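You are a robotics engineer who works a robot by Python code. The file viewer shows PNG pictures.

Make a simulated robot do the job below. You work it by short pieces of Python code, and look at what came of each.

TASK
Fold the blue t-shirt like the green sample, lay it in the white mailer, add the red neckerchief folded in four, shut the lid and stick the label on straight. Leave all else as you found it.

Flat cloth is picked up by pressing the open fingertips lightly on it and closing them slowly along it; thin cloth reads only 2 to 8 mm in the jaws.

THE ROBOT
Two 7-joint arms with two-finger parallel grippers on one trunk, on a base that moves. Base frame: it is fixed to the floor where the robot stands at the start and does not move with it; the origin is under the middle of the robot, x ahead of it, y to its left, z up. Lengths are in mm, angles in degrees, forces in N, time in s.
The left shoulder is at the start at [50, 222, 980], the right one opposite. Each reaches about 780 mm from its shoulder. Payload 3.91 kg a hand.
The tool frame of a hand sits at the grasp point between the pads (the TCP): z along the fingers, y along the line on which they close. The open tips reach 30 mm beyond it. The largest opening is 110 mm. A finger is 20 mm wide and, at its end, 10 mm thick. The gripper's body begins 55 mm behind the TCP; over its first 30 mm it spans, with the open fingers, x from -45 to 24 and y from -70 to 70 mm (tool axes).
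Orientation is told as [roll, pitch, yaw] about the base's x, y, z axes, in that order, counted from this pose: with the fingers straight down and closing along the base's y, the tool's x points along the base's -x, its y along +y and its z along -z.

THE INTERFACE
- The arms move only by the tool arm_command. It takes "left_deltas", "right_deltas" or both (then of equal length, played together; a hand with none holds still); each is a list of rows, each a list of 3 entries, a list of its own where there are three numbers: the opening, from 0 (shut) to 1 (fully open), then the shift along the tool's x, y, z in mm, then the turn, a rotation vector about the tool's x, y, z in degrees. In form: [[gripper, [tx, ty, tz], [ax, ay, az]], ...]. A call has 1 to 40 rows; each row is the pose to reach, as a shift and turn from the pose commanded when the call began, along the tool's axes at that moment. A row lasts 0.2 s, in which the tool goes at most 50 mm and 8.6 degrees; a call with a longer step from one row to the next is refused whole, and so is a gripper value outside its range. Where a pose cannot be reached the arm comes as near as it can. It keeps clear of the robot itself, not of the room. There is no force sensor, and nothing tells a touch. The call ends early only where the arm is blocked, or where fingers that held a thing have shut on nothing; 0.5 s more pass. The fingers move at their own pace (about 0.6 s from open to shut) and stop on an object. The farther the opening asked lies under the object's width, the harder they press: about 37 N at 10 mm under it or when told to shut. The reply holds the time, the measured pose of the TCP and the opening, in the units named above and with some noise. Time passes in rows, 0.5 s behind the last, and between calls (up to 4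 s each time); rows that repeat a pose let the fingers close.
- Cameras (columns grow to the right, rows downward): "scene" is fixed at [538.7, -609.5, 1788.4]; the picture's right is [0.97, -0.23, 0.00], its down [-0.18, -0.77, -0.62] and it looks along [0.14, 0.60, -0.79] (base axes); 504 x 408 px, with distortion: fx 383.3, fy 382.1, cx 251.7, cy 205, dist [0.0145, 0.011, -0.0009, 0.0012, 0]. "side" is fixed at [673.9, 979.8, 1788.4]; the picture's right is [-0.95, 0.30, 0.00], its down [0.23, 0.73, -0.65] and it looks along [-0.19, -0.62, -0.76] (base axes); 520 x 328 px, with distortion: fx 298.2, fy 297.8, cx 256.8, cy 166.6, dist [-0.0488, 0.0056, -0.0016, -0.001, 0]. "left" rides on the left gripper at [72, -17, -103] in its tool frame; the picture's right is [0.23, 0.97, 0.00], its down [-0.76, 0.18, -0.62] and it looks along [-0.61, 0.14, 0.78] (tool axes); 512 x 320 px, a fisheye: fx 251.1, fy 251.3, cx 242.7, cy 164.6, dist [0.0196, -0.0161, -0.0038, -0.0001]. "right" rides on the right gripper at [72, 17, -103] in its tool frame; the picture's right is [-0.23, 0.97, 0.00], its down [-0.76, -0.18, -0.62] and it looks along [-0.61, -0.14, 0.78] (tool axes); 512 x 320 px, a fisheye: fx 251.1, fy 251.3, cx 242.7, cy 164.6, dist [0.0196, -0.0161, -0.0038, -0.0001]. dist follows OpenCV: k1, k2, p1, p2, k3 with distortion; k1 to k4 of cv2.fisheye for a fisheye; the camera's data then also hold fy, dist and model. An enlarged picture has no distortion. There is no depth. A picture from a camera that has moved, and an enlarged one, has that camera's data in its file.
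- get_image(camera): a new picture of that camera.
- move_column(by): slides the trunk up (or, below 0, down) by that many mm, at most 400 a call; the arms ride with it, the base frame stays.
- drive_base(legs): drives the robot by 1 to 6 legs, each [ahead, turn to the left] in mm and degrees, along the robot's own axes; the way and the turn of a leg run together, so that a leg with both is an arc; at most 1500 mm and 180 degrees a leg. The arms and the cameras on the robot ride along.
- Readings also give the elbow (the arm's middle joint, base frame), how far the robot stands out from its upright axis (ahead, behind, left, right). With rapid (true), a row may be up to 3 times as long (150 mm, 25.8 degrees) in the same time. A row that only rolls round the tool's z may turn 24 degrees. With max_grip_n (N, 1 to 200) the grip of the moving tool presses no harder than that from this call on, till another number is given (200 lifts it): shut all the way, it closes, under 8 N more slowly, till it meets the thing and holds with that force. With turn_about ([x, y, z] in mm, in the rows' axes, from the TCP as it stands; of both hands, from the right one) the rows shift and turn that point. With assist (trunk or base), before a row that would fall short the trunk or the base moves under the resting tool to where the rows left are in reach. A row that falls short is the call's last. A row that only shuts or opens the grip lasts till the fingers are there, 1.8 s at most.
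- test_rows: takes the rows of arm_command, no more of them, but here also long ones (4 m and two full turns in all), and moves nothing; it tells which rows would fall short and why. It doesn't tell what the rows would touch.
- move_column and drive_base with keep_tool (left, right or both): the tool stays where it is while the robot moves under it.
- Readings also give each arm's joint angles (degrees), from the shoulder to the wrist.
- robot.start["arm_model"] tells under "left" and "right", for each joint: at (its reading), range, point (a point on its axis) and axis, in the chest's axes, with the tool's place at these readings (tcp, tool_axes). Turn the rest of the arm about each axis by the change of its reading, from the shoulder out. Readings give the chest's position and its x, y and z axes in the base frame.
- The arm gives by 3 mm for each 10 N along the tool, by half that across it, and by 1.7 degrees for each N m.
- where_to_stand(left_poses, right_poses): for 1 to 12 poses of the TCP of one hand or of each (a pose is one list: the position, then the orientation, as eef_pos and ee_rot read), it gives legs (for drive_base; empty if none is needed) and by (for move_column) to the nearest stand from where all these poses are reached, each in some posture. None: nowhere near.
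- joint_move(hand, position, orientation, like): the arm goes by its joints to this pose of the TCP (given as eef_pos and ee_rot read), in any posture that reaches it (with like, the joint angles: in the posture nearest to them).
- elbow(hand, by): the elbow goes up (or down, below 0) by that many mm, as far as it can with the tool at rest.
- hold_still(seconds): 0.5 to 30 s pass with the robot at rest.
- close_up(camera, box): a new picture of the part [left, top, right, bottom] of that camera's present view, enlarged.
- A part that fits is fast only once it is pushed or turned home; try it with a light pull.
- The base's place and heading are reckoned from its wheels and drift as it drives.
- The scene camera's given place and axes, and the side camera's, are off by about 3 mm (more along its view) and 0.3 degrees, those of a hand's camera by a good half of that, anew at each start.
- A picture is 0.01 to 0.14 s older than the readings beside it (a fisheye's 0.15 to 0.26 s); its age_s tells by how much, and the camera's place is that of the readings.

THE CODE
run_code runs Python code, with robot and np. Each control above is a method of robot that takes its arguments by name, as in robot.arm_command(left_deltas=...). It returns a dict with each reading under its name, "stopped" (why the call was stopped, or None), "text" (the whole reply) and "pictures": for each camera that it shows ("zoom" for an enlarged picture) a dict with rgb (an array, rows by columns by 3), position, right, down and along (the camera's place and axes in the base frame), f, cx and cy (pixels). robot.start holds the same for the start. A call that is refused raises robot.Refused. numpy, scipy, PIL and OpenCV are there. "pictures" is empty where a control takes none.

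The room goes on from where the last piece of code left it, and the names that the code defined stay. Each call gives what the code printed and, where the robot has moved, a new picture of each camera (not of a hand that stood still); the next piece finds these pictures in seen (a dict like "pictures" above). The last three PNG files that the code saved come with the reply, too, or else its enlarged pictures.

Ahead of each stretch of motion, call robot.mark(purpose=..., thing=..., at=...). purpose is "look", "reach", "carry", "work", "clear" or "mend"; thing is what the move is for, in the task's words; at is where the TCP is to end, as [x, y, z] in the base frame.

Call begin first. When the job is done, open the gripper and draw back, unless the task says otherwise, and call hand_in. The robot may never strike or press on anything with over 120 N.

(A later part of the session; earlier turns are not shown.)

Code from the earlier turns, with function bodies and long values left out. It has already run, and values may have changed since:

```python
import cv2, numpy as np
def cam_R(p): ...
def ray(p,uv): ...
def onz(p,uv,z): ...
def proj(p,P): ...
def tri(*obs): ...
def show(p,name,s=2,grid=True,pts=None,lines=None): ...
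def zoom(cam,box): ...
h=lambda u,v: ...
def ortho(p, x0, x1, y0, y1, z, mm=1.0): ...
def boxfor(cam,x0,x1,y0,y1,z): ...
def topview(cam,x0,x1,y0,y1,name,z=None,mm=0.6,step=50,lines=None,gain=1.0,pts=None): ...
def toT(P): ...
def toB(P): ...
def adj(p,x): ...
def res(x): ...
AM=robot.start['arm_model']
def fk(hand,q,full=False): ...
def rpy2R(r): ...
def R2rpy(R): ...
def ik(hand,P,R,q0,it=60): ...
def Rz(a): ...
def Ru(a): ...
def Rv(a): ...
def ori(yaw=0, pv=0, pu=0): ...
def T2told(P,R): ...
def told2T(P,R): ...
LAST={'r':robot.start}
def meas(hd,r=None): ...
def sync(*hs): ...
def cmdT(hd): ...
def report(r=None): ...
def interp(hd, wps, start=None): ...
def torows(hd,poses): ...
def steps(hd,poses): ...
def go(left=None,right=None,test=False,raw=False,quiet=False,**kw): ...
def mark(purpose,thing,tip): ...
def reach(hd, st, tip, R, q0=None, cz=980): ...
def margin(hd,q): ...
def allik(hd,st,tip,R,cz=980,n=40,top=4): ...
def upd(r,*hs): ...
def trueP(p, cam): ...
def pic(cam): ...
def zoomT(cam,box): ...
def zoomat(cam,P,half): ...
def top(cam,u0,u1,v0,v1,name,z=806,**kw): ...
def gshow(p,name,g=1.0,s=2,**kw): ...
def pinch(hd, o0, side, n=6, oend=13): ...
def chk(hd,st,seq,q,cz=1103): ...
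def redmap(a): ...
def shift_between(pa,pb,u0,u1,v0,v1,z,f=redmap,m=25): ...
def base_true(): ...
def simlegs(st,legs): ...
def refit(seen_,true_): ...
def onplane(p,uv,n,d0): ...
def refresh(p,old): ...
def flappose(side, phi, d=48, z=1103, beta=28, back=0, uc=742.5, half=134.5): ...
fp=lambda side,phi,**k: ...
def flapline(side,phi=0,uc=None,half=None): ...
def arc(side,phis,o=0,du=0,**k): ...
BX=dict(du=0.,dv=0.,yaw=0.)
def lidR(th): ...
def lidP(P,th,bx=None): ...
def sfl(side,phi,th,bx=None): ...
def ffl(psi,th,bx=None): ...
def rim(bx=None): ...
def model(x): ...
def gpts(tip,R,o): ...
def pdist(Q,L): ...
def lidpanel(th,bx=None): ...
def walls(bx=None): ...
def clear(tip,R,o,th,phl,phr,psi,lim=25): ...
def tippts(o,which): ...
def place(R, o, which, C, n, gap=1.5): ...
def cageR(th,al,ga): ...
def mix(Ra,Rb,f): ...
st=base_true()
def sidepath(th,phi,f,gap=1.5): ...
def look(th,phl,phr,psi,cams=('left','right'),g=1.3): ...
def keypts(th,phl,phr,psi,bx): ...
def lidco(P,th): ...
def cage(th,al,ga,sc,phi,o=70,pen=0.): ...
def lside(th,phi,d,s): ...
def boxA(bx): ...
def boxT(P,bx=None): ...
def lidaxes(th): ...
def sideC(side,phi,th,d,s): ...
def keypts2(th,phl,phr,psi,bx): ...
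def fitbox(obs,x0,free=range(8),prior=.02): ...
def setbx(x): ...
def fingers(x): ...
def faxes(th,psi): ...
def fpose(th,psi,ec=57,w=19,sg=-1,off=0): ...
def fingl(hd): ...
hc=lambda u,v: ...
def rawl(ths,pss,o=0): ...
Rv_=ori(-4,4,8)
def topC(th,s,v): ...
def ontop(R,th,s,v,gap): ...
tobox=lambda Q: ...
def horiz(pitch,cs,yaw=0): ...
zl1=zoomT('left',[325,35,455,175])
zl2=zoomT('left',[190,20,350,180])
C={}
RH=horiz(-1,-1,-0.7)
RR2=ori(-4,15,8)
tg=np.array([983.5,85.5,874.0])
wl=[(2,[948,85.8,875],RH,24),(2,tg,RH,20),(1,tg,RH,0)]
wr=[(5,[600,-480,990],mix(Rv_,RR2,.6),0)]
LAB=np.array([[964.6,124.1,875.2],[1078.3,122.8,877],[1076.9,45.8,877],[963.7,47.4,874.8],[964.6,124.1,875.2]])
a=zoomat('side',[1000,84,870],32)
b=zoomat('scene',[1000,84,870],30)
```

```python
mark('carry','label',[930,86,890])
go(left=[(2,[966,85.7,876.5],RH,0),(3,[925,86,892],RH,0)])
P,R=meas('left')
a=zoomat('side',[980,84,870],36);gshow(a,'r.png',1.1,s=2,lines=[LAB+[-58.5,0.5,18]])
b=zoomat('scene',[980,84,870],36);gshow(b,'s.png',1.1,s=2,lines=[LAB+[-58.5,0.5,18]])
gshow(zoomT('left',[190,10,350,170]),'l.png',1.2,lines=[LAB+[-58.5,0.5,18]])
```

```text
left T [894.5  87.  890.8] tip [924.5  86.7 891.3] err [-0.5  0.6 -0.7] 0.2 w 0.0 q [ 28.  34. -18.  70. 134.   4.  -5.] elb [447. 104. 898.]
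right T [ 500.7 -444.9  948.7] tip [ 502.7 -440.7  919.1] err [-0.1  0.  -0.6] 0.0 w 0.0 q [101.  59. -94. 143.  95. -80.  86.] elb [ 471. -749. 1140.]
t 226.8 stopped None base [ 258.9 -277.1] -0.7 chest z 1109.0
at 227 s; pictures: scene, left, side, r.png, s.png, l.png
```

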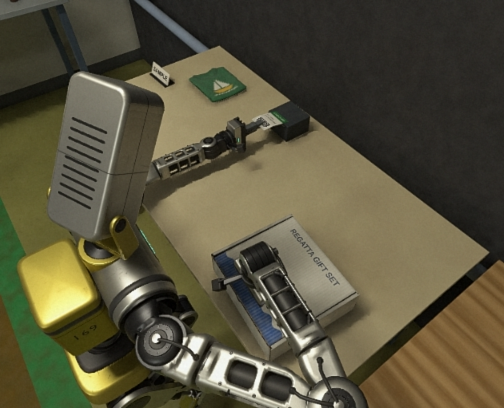

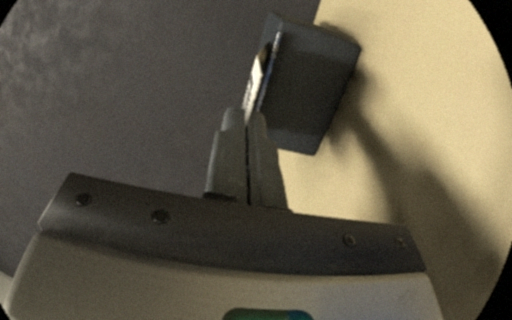

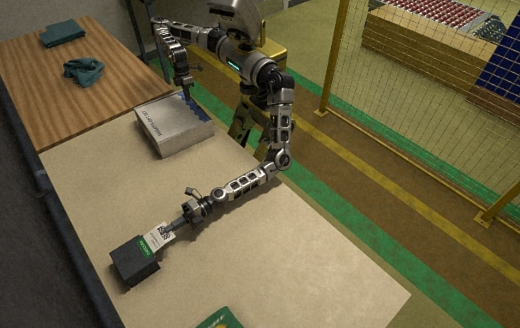

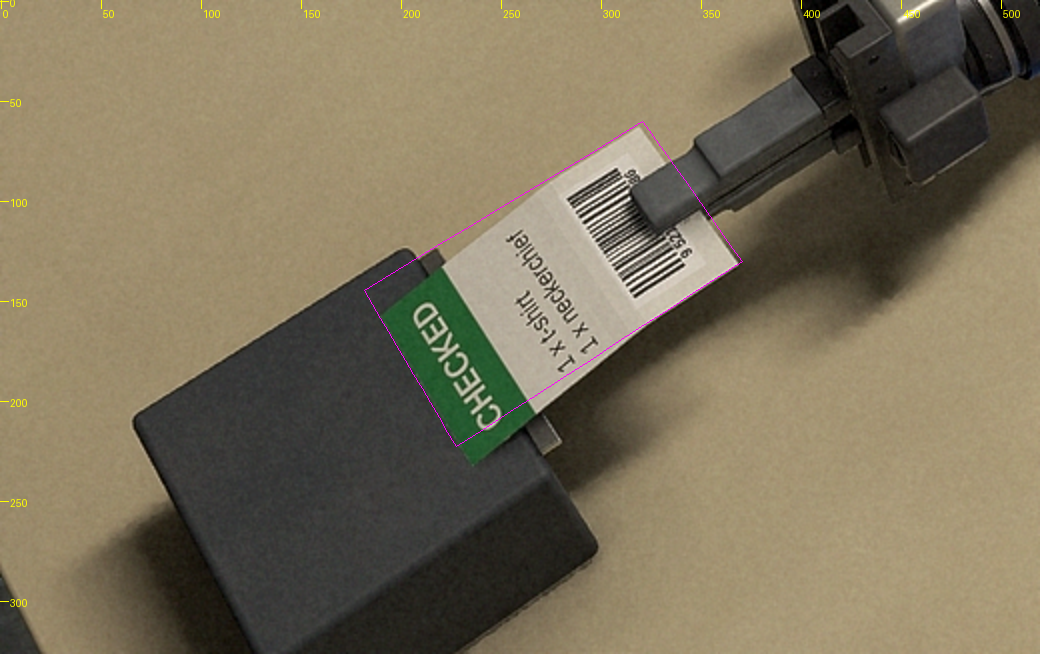

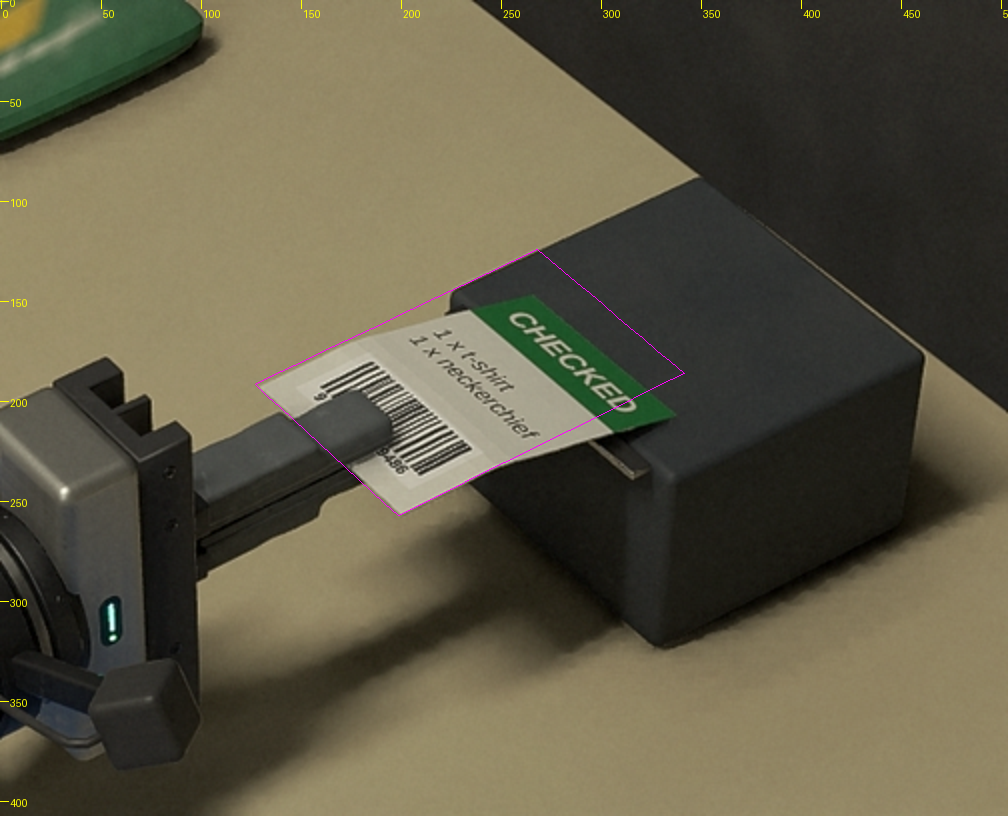

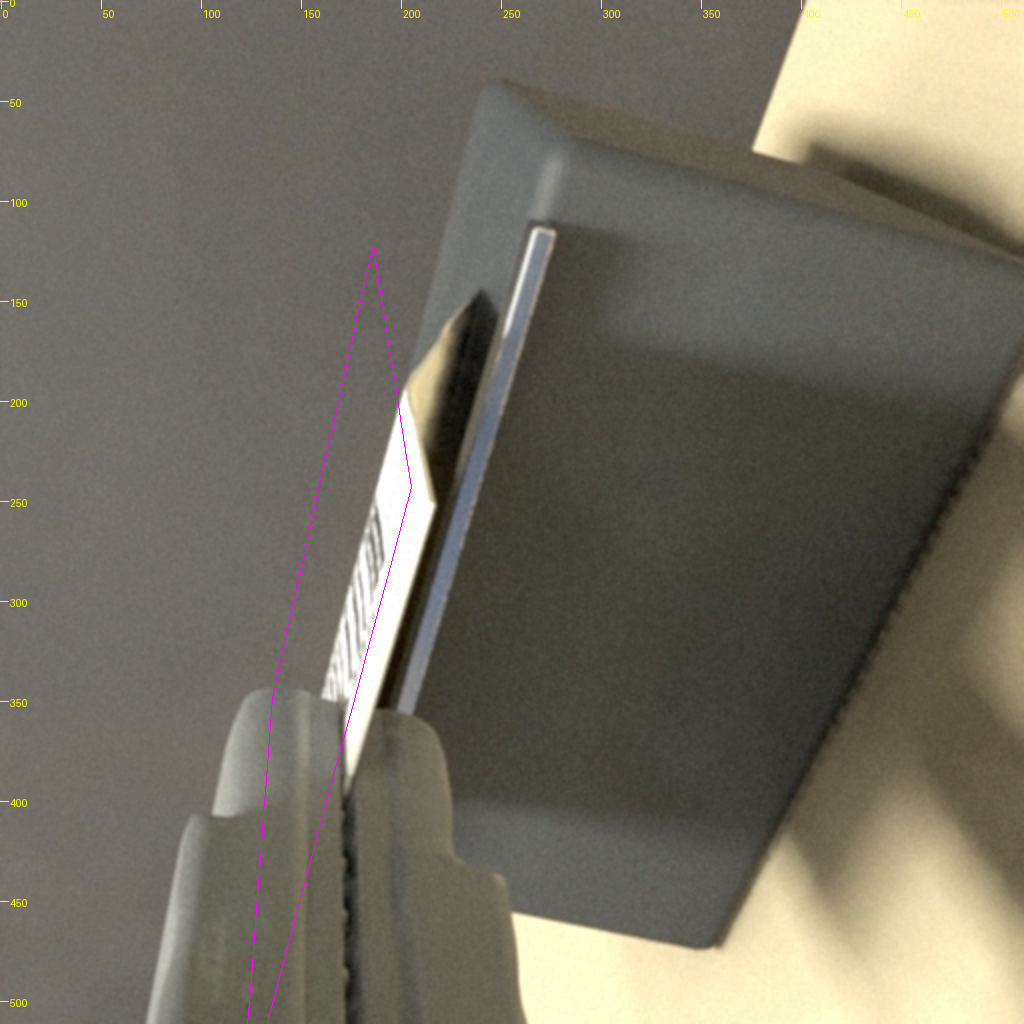

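```python
zr=zoomT('right',[40,10,470,230])
obR={'FR':(120,566),'FL':(826,372),'fr':(203,497),'fl':(683,365)}
zc=zoomat('scene',[600,-430,880],85);gshow(zc,'s.png',1.2,s=2)
zs=zoomat('side',[600,-430,870],45);gshow(zs,'l.png',1.2,s=2)
gshow(zr,'r.png',1.2,s=2)
q0=np.array(LAST['r']['left_joint angles']);Rl0=cmdT('left')[1];t0=cmdT('left')[0]+30*Rl0[:,2]
for pit in(35,45,55):
    R1=horiz(pit,-1,-4);t1=np.array([565,-428,912.]);R2=horiz(pit-10,-1,-4)
    seq=[(np.array([820,-50,1010.]),mix(Rl0,R2,.3)),(np.array([700,-270,1030.]),mix(Rl0,R2,.7)),(np.array([610,-428,1020.]),R2),(t1,R1)]
    print(pit);chk('left',st,seq,q0,1109)
    go(left=[(7,*seq[0],0),(8,*seq[1],0),(6,*seq[2],0),(5,t1,R1,0)],right=[(8,[660,-560,1000],ori(40,0,35),0)],test=True)
```

```text
35
left [ 820.  -50. 1010.] [  96.   60. -112.  120.  162.   59.   15.] 42.7 [ 448.  187. 1118.]
left [ 700. -270. 1030.] [ 46.   8. -57. 128. 162. 104. -40.] 0.2 [500. -38. 910.]
left [ 610. -428. 1020.] [ 42. -21. -69. 107. 147. 113. -40.] 26.7 [ 461. -187.  911.]
left [ 565. -428.  912.] [ 26. -20. -76. 107. 145. 113. -33.] 0.3 [ 401. -183.  867.]
{'left': (np.float64(37.9), np.float64(2.0)), 'right': (np.float64(27.7), np.float64(6.3))} 26
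left hand would fall short: row 6, 7, 8, 9, 10, 11, 12, 13, 14, 15, 16, 17, 18, 19, 20, 21, 22, 23, 24, 25, 26 (row 6: joint 5 at its end (1 is at the shoulder); short by 17.0 mm and 1.0 degrees; the last pose is in reach with the trunk moved by 50.0 mm; with assist the robot looks for a place from which the rows are in reach)
45
left [ 820.  -50. 1010.] [ 113.   56. -131.  120.  162.   59.   24.] 63.0 [ 456.  174. 1167.]
left [ 700. -270. 1030.] [ 41.  -0. -48. 127. 162. 108. -52.] 0.2 [485. -80. 895.]
left [ 610. -428. 1020.] [ 43. -21. -62. 106. 153. 113. -44.] 53.0 [ 468. -187.  917.]
left [ 565. -428.  912.] [ 23. -21. -68. 106. 148. 113. -41.] 29.8 [ 390. -185.  863.]
{'left': (np.float64(37.9), np.float64(2.0)), 'right': (np.float64(27.7), np.float64(6.3))} 26
left hand would fall short: row 5, 6, 7, 8, 9, 10, 11, 12, 13, 14, 15, 16, 17, 18, 19, 20, 21, 22, 23, 24, 25, 26 (row 5: joint 5 at its end (1 is at the shoulder); short by 5.0 mm and 0.0 degrees; the last pose is in reach with the trunk moved by 100.0 mm; with assist the robot looks for a place from which the rows are in reach)
55
left [ 820.  -50. 1010.] [ 111.   58. -126.  121.  162.   58.   18.] 86.9 [ 452.  180. 1159.]
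left [ 700. -270. 1030.] [ 41.  -8. -41. 124. 162. 113. -60.] 0.2 [ 480. -116.  896.]
left [ 610. -428. 1020.] [ 48. -21. -56. 102. 162. 113. -44.] 76.9 [ 485. -186.  936.]
left [ 565. -428.  912.] [ 26. -21. -62. 104. 155. 113. -43.] 53.7 [ 403. -185.  869.]
{'left': (np.float64(37.8), np.float64(2.3)), 'right': (np.float64(27.7), np.float64(6.3))} 26
left hand would fall short: row 5, 6, 7, 8, 9, 10, 11, 12, 13, 14, 15, 16, 17, 18, 19, 20, 21, 22, 23, 24, 25, 26 (row 5: joint 3, 5 at its end (1 is at the shoulder); short by 16.0 mm and 1.0 degrees; the last pose is in reach with the trunk moved by -250.0 mm; with assist the robot looks for a place from which the rows are in reach)
at 227 s; pictures: scene, side, s.png, l.png, r.png
```

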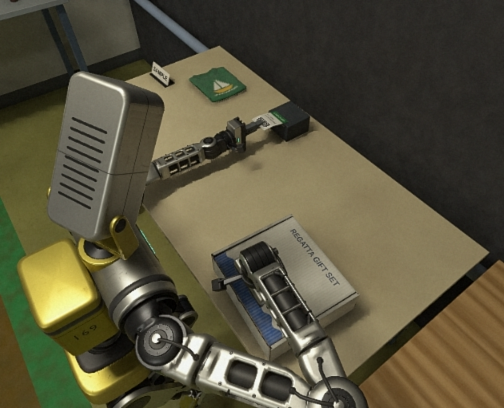

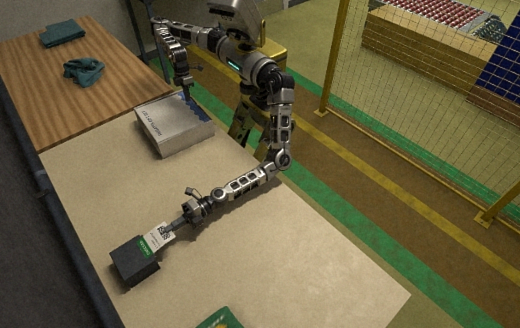

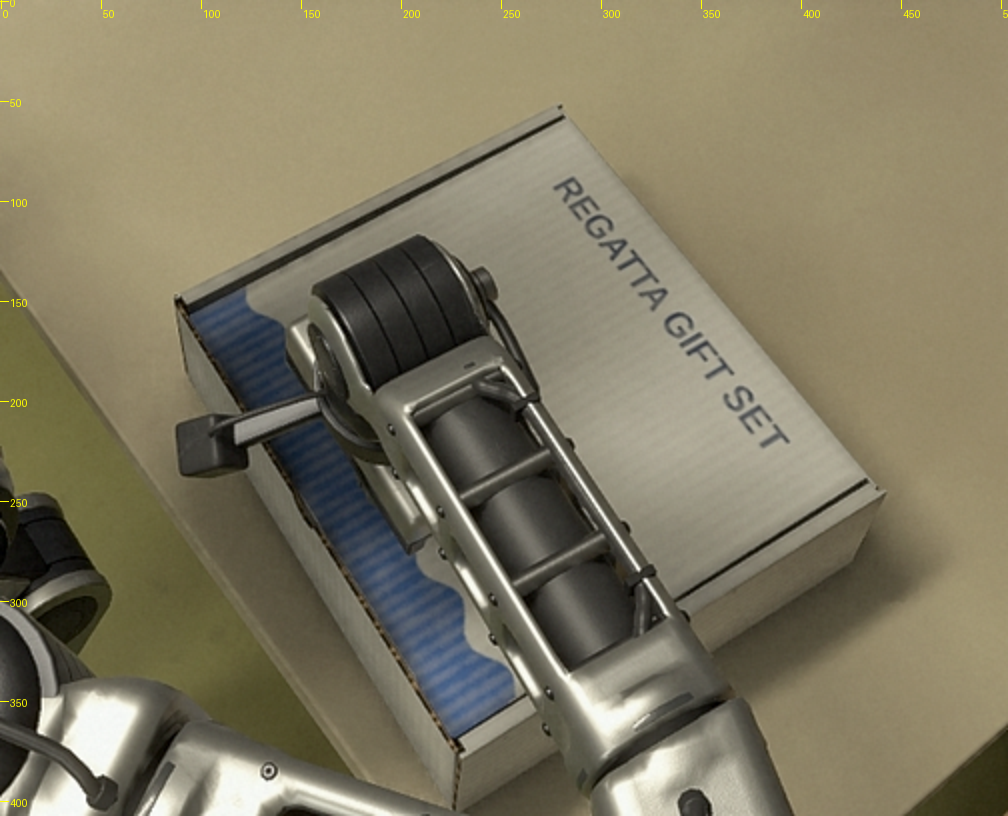

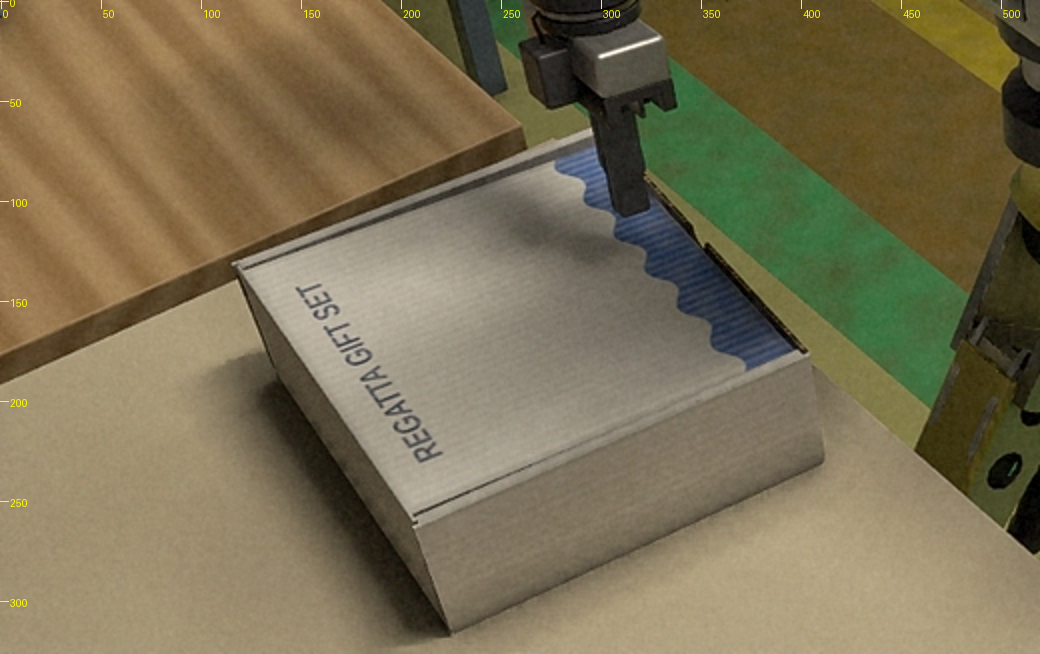

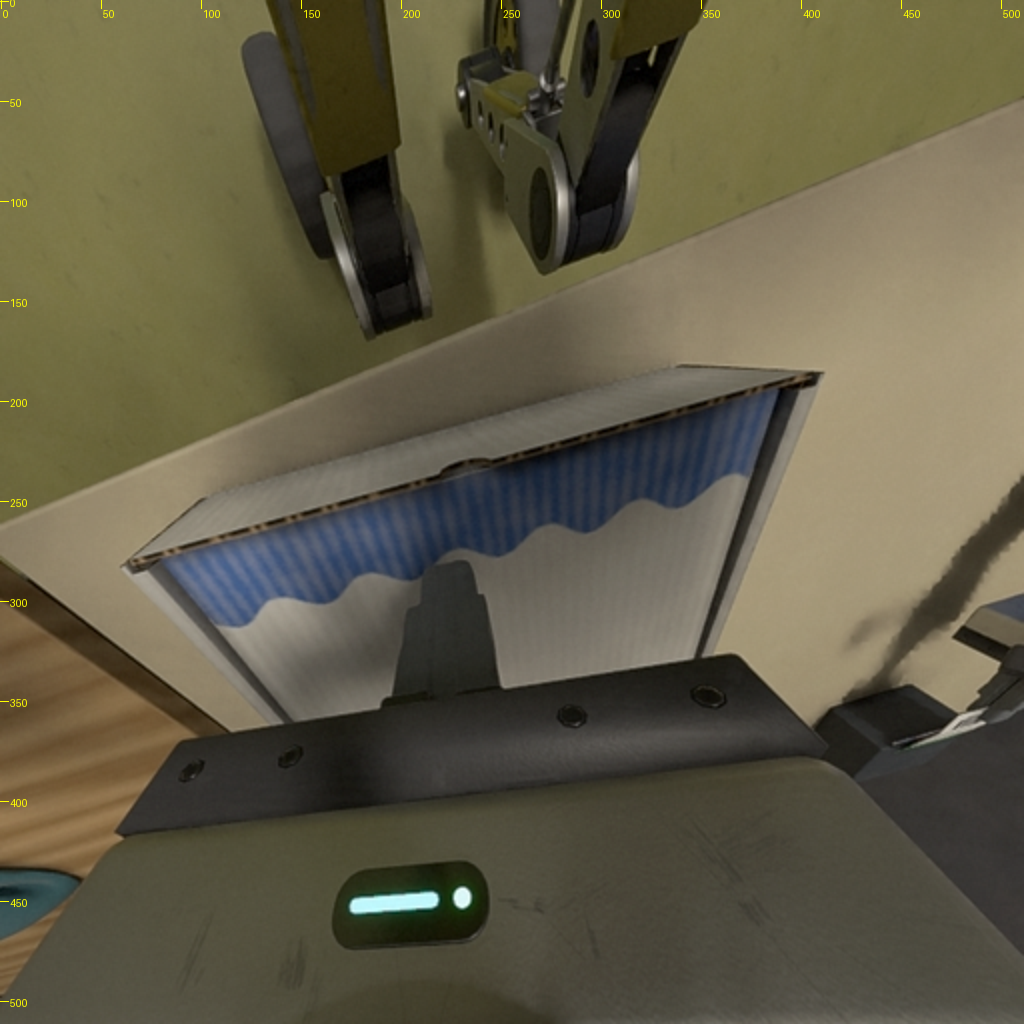

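```python
q0=np.array(LAST['r']['left_joint angles']);qr0=np.array(LAST['r']['right_joint angles'])
rng_=np.array(AM['left']['range']);rngr=np.array(AM['right']['range'])
RP=ori(25,8,25)
for st2,cz in[((60,-270,-10),1109),((40,-270,-10),1109),((80,-265,-14),1109),((60,-262,-18),1109),((40,-279,-1.6),1109),((60,-270,-10),1200),((80,-265,-14),1200)]:
    print(st2,cz);q=np.array([28,5,-55,100,135,50,-20.])
    for t,pit in[([600,-428,985],10),([575,-428,930],18),([560,-428,908],28)]:
        q,e_,el=reach('left',st2,np.array(t,float),horiz(pit,-1,-4),q,cz);print('  L',pit,q.round(),round(e_,1),el.round())
    q,e_,el=reach('right',st2,np.array([632,-432,893.]),RP,qr0,cz);print('  R',q.round(),round(e_,1),el.round())
```

```text
(60, -270, -10) 1109
  L 10 [ 37. -12. -54.  93. 135.  81. -35.] 0.0 [ 315. -168.  887.]
  L 18 [ 31. -12. -55.  94. 137.  83. -35.] 0.0 [ 291. -166.  870.]
  L 28 [ 29. -15. -51.  94. 142.  88. -40.] 0.0 [ 279. -179.  869.]
  R [ 87.  21. -88.  58. 106. -71.   0.] 0.2 [ 335. -635. 1094.]
(40, -270, -10) 1109
  L 10 [ 39. -12. -52.  89. 137.  78. -34.] 0.3 [ 304. -168.  894.]
  L 18 [ 34. -12. -53.  91. 139.  81. -34.] 0.0 [ 281. -166.  876.]
  L 28 [ 32. -15. -49.  91. 144.  86. -40.] 0.0 [ 269. -179.  875.]
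  R [ 87.  16. -87.  48. 107. -73.  -5.] 0.1 [ 326. -611. 1094.]
(80, -265, -14) 1109
  L 10 [ 34. -10. -54.  98. 132.  85. -36.] 0.0 [ 335. -169.  876.]
  L 18 [ 29. -11. -55.  99. 134.  87. -35.] 0.0 [ 310. -166.  860.]
  L 28 [ 27. -14. -51.  99. 139.  92. -40.] 0.0 [ 296. -179.  859.]
  R [ 87.  19. -87.  60. 106. -71.   1.] 0.2 [ 335. -637. 1093.]
(60, -262, -18) 1109
  L 10 [ 35.  -7. -50.  98. 133.  84. -36.] 0.0 [ 333. -169.  877.]
  L 18 [ 30.  -8. -51.  99. 135.  87. -35.] 0.0 [ 308. -166.  861.]
  L 28 [ 28. -11. -47. 100. 140.  92. -40.] 0.0 [ 294. -180.  860.]
  R [ 87.   5. -86.  40. 107. -75.  -9.] 0.0 [ 320. -588. 1093.]
(40, -279, -1.6) 1109
  L 10 [ 41. -17. -56.  83. 139.  74. -33.] 0.2 [ 285. -168.  906.]
  L 18 [ 35. -17. -57.  85. 141.  77. -34.] 0.0 [ 262. -168.  887.]
  L 28 [ 33. -20. -54.  85. 147.  82. -39.] 0.1 [ 253. -180.  886.]
  R [ 87.  32. -89.  64. 106. -70.   3.] 0.1 [ 342. -651. 1097.]
(60, -270, -10) 1200
  L 10 [ 29. -10. -56.  85. 127.  72. -23.] 0.1 [ 286. -151.  952.]
  L 18 [ 24. -10. -56.  84. 130.  73. -23.] 0.0 [ 264. -150.  940.]
  L 28 [ 22. -12. -53.  86. 137.  76. -30.] 0.0 [ 252. -159.  939.]
  R [ 78.  19. -90.  53. 105. -63.  -6.] 0.0 [ 335. -623. 1141.]
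(80, -265, -14) 1200
  L 10 [ 26.  -7. -56.  90. 125.  76. -24.] 0.1 [ 305. -147.  942.]
  L 18 [ 21.  -8. -56.  89. 128.  77. -23.] 0.0 [ 282. -146.  932.]
  L 28 [ 19. -10. -53.  91. 135.  80. -29.] 0.0 [ 269. -155.  930.]
  R [ 78.  16. -90.  55. 104. -64.  -5.] 0.0 [ 335. -625. 1140.]
at 227 s; pictures: none, as the robot has not moved
```

```python
st=base_true();legs=[[-165,-8.5]];st2=simlegs(st,legs)[-1];print(st,st2)
def pre(t,R):
    A_=Rz(st[2]-st2[2]);return A_@(np.array(t,float)-[st2[0],st2[1],0])+[st[0],st[1],0],A_@R
tl,Rl=pre([600,-425,1000],horiz(4,-1,-4));RP=ori(25,8,25);tr,Rr=pre([655,-540,975],RP);print(tl,tr)
wl=[(4,[900,55,975],mix(RH,Rl,.2),0),(14,tl,Rl,0)]
wr=[(3,[550,-470,960],mix(Rv_,Rr,.25),0),(9,tr,Rr,0)]
go(left=wl,right=wr,test=True)
q=np.array(LAST['r']['left_joint angles']);chk('left',st,[(P+30*R[:,2],R) for P,R,o in interp('left',wl)[1::2]],q,1109)
```

```text
[ 222.8 -279.    -1.6] [  58.8 -262.3  -10.1]
[ 782.1 -359.9 1000. ] [ 853.5 -465.5  975. ]
{'left': (np.float64(46.8), np.float64(0.4)), 'right': (np.float64(45.9), np.float64(3.3))} 18
every row is in reach
left [913.1  74.6 944. ] [ 35.  49. -38.  83. 146.  19.   1.] 0.1 [416. 155. 952.]
left [900.  55. 975.] [ 41.  55. -47.  92. 156.  28.  -1.] 0.2 [417. 173. 981.]
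left [885.7  27.2 982.1] [ 43.  55. -50.  98. 159.  36.  -4.] 0.0 [419. 174. 984.]
left [870.6 -11.8 987.9] [ 44.  53. -53. 104. 161.  45.  -7.] 0.1 [428. 166. 980.]
left [854.8 -61.5 992.5] [ 46.  47. -55. 109. 161.  55. -11.] 0.1 [445. 146. 968.]
left [ 838.1 -121.5  995.9] [ 47.  39. -58. 112. 159.  66. -15.] 0.1 [469. 109. 952.]
left [ 820.4 -191.5  998.2] [ 49.  27. -63. 110. 155.  76. -18.] 0.1 [496.  55. 938.]
left [ 801.8 -271.1  999.6] [ 52.  13. -68. 104. 151.  85. -18.] 0.2 [517. -16. 934.]
left [ 782.1 -359.9 1000. ] [ 55.  -3. -73.  91. 148.  91. -17.] 0.0 [ 523. -101.  943.]
at 227 s; pictures: scene, side
```

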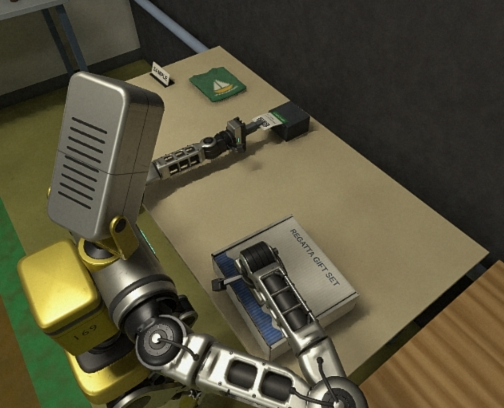

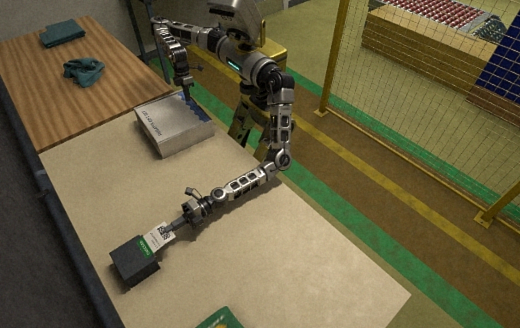

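```python
wl=[(4,[900,55,975],mix(RH,Rl,.2),0),(11,tl+[10,42,0],mix(RH,Rl,.9),0),(3,tl,Rl,0)]
wr=[(3,[550,-470,960],mix(Rv_,Rr,.25),0),(8,tr+[-28,0,0],mix(Rv_,Rr,.92),0),(2,tr,Rr,0)]
print(steps('left',interp('left',wl)),steps('right',interp('right',wr)))
mark('carry','label',[600,-425,1000])
go(left=wl,right=wr)
a=zoomat('side',[800,-365,980],36);gshow(a,'r.png',1.1,s=2)
b=zoomat('scene',[800,-365,980],50);gshow(b,'s.png',1.1,s=2)
gshow(zoomT('left',[190,10,390,210]),'l.png',1.2)
```

```text
(np.float64(45.1), np.float64(0.5)) (np.float64(41.7), np.float64(3.3))
left T [ 752.5 -361.8 1002.9] tip [ 782.4 -359.6 1000.8] err [0.2 0.5 0.8] 0.3 w 0.0 q [ 46.  -6. -64.  92. 139.  85. -25.] elb [ 530. -110.  911.]
right T [ 851.2 -478.  1001.4] tip [ 853.4 -465.   974.5] err [-0.1  0.5 -0.5] 0.1 w 0.0 q [ 95.  18. -85.  29. 111. -89. -21.] elb [ 593. -581. 1135.]
t 230.8 stopped None base [ 258.9 -277.1] -0.7 chest z 1107.7
at 231 s; pictures: scene, right, left, side, r.png, s.png, l.png
```

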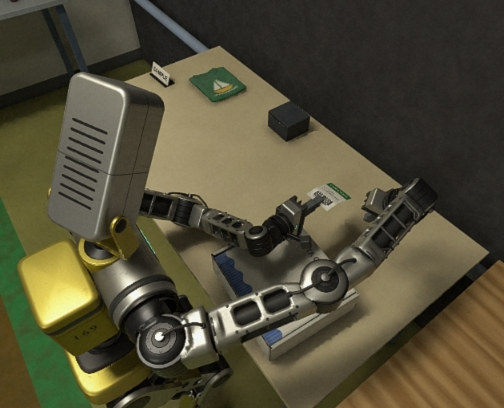

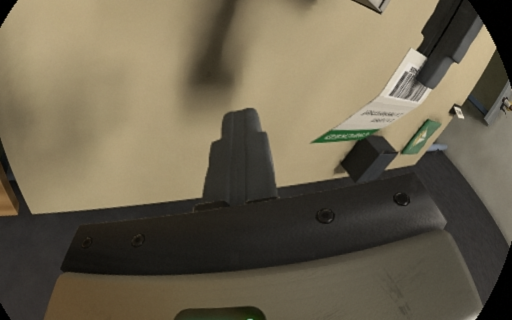

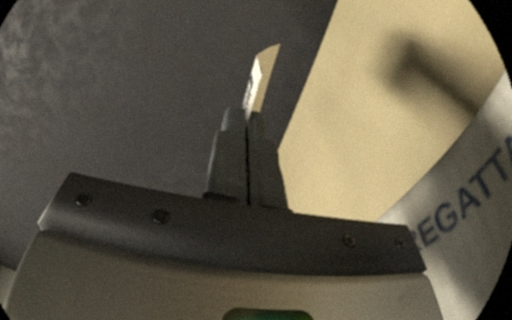

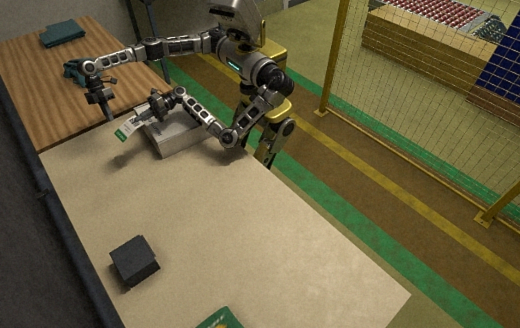

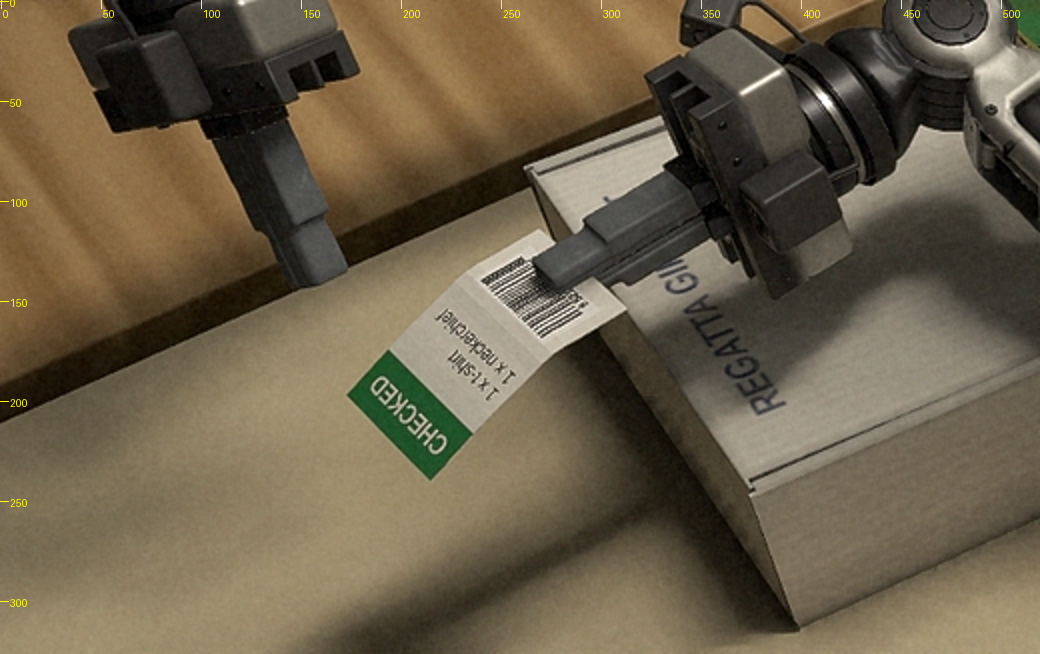

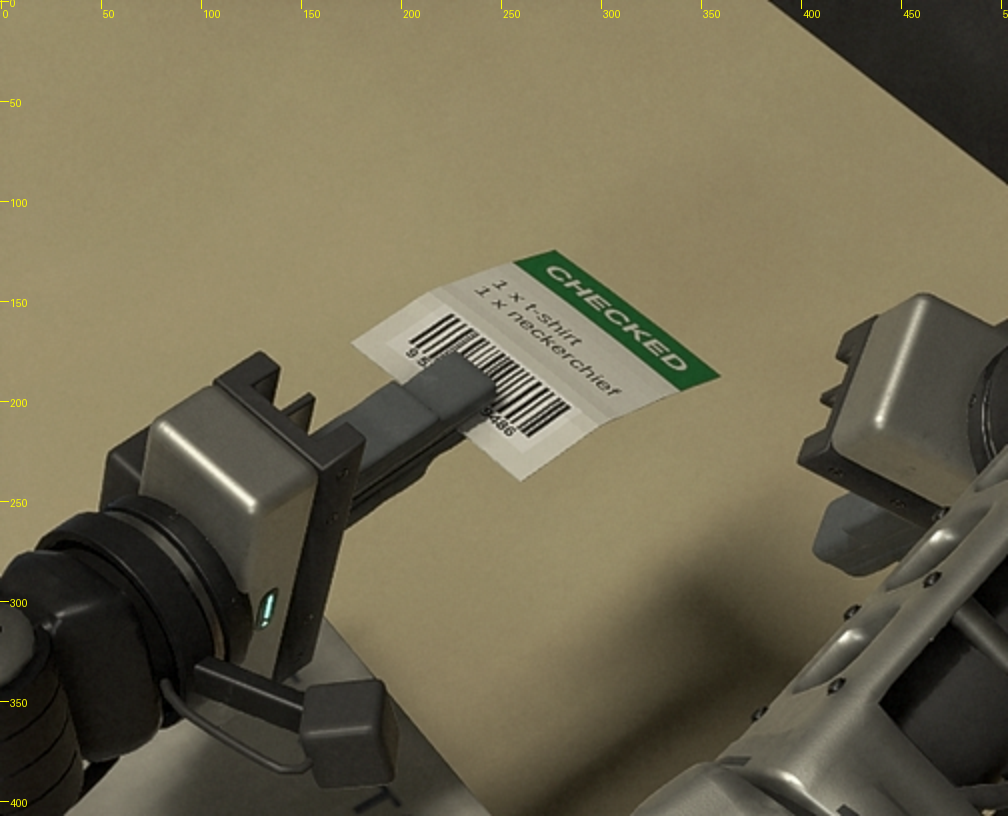

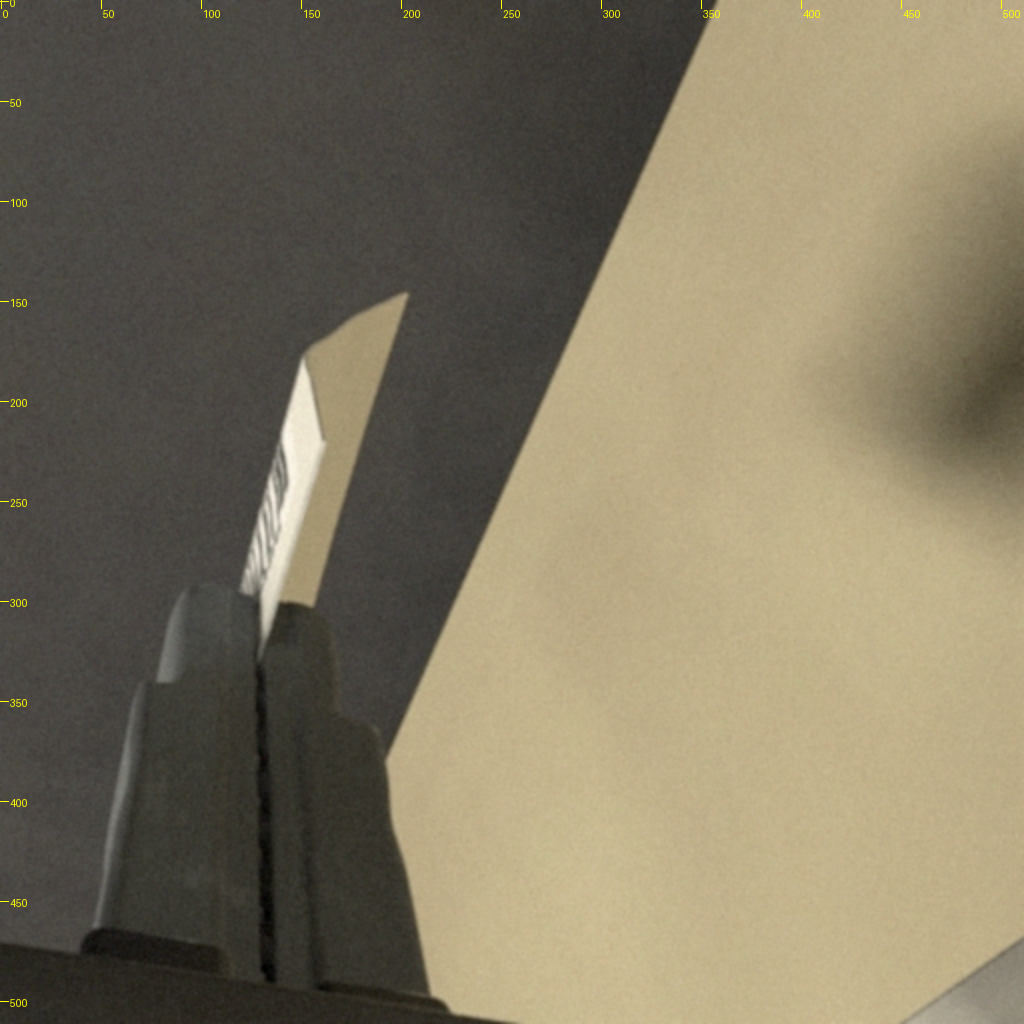

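```python
zr0=zoomT('right',[300,30,470,170])
upd(robot.drive_base(legs=legs));report();print(base_true())
BX.update(du=-11.,dv=7.,yaw=-4.,pitch=0)
zc=zoomat('scene',[600,-430,920],85);gshow(zc,'s.png',1.2,s=2)
zs=zoomat('side',[600,-430,920],48);gshow(zs,'l.png',1.2,s=2)
gshow(pic('right'),'r.png',1.2,lines=[rim()])
```

```text
left T [ 569.9 -421.8 1003.2] tip [ 599.7 -423.8 1001. ] err [0. 0. 0.] 0.0 w 0.0 q [ 46.  -6. -64.  92. 139.  85. -25.] elb [ 385. -138.  911.]
right T [ 650.3 -550.7 1001.5] tip [ 654.4 -538.1  974.6] err [0. 0. 0.] 0.0 w 0.0 q [ 95.  19. -85.  30. 111. -89. -21.] elb [ 380. -612. 1135.]
t 232.4 stopped None base [  91.  -267.5] -8.9 chest z 1107.7
[  55.1 -266.8   -9.8]
at 232 s; pictures: scene, right, left, side, s.png, l.png, r.png
```

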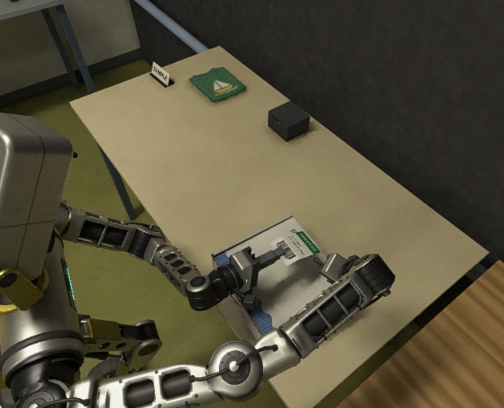

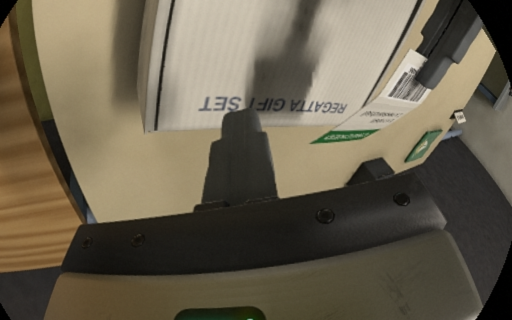

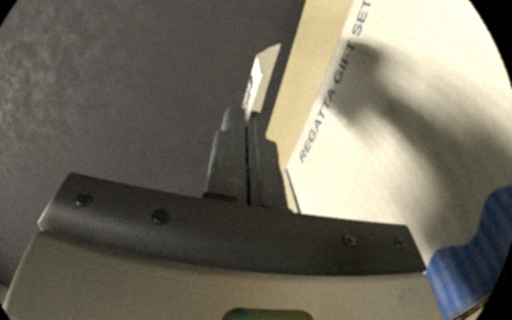

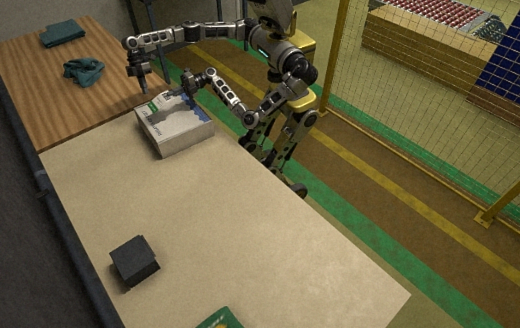

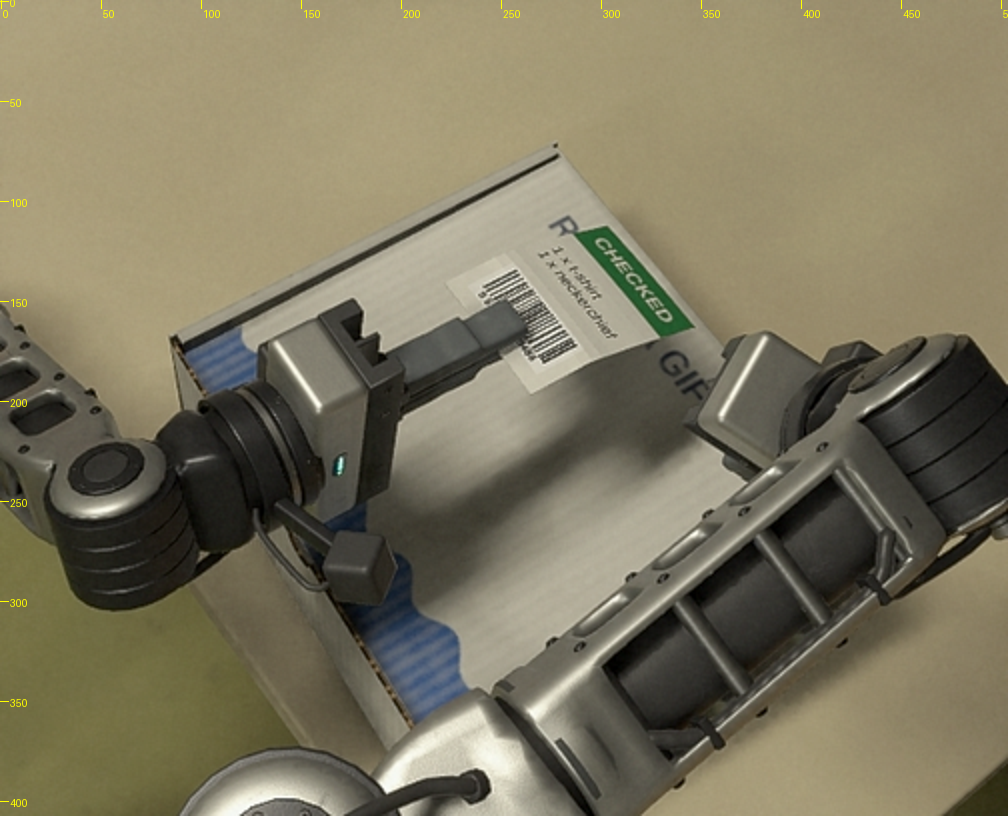

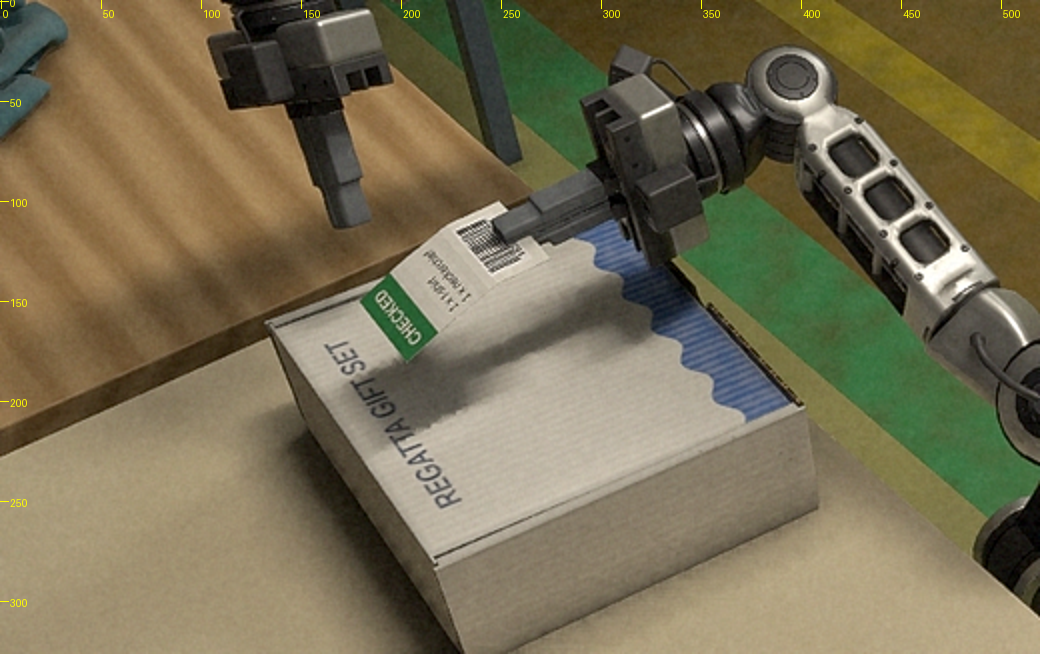

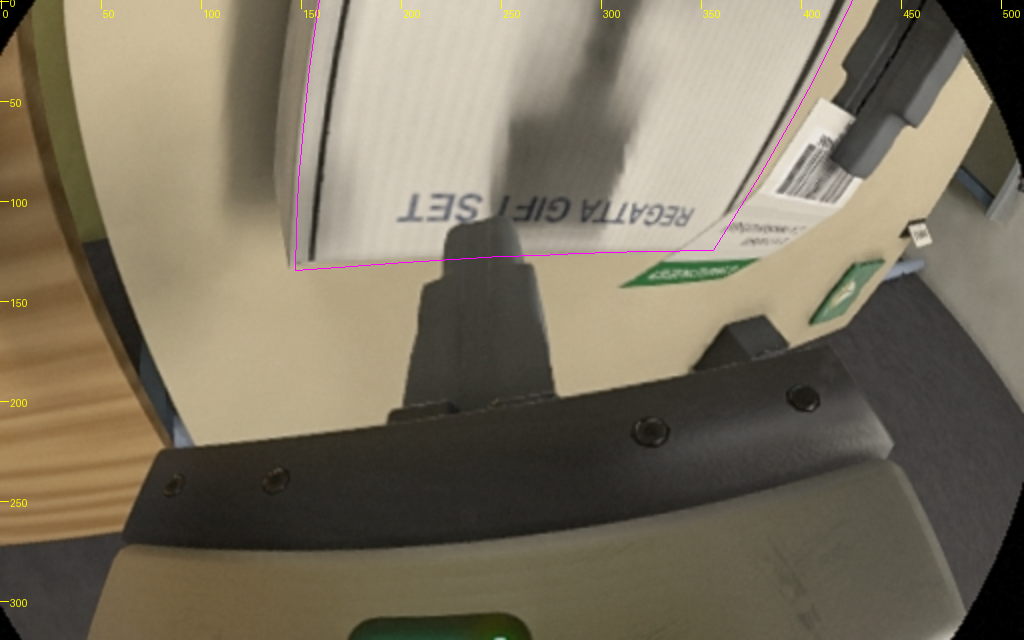

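```python
zr=zoomT('right',[130,0,450,170]);gshow(zr,'r.png',1.0,s=2)
zc=zoomat('scene',[630,-400,950],48);gshow(zc,'s.png',1.1,s=2)
zl=zoomT('left',[230,0,400,220]);gshow(zl,'l.png',1.0,s=2)
```

```text
at 232 s; pictures: r.png, s.png, l.png
```

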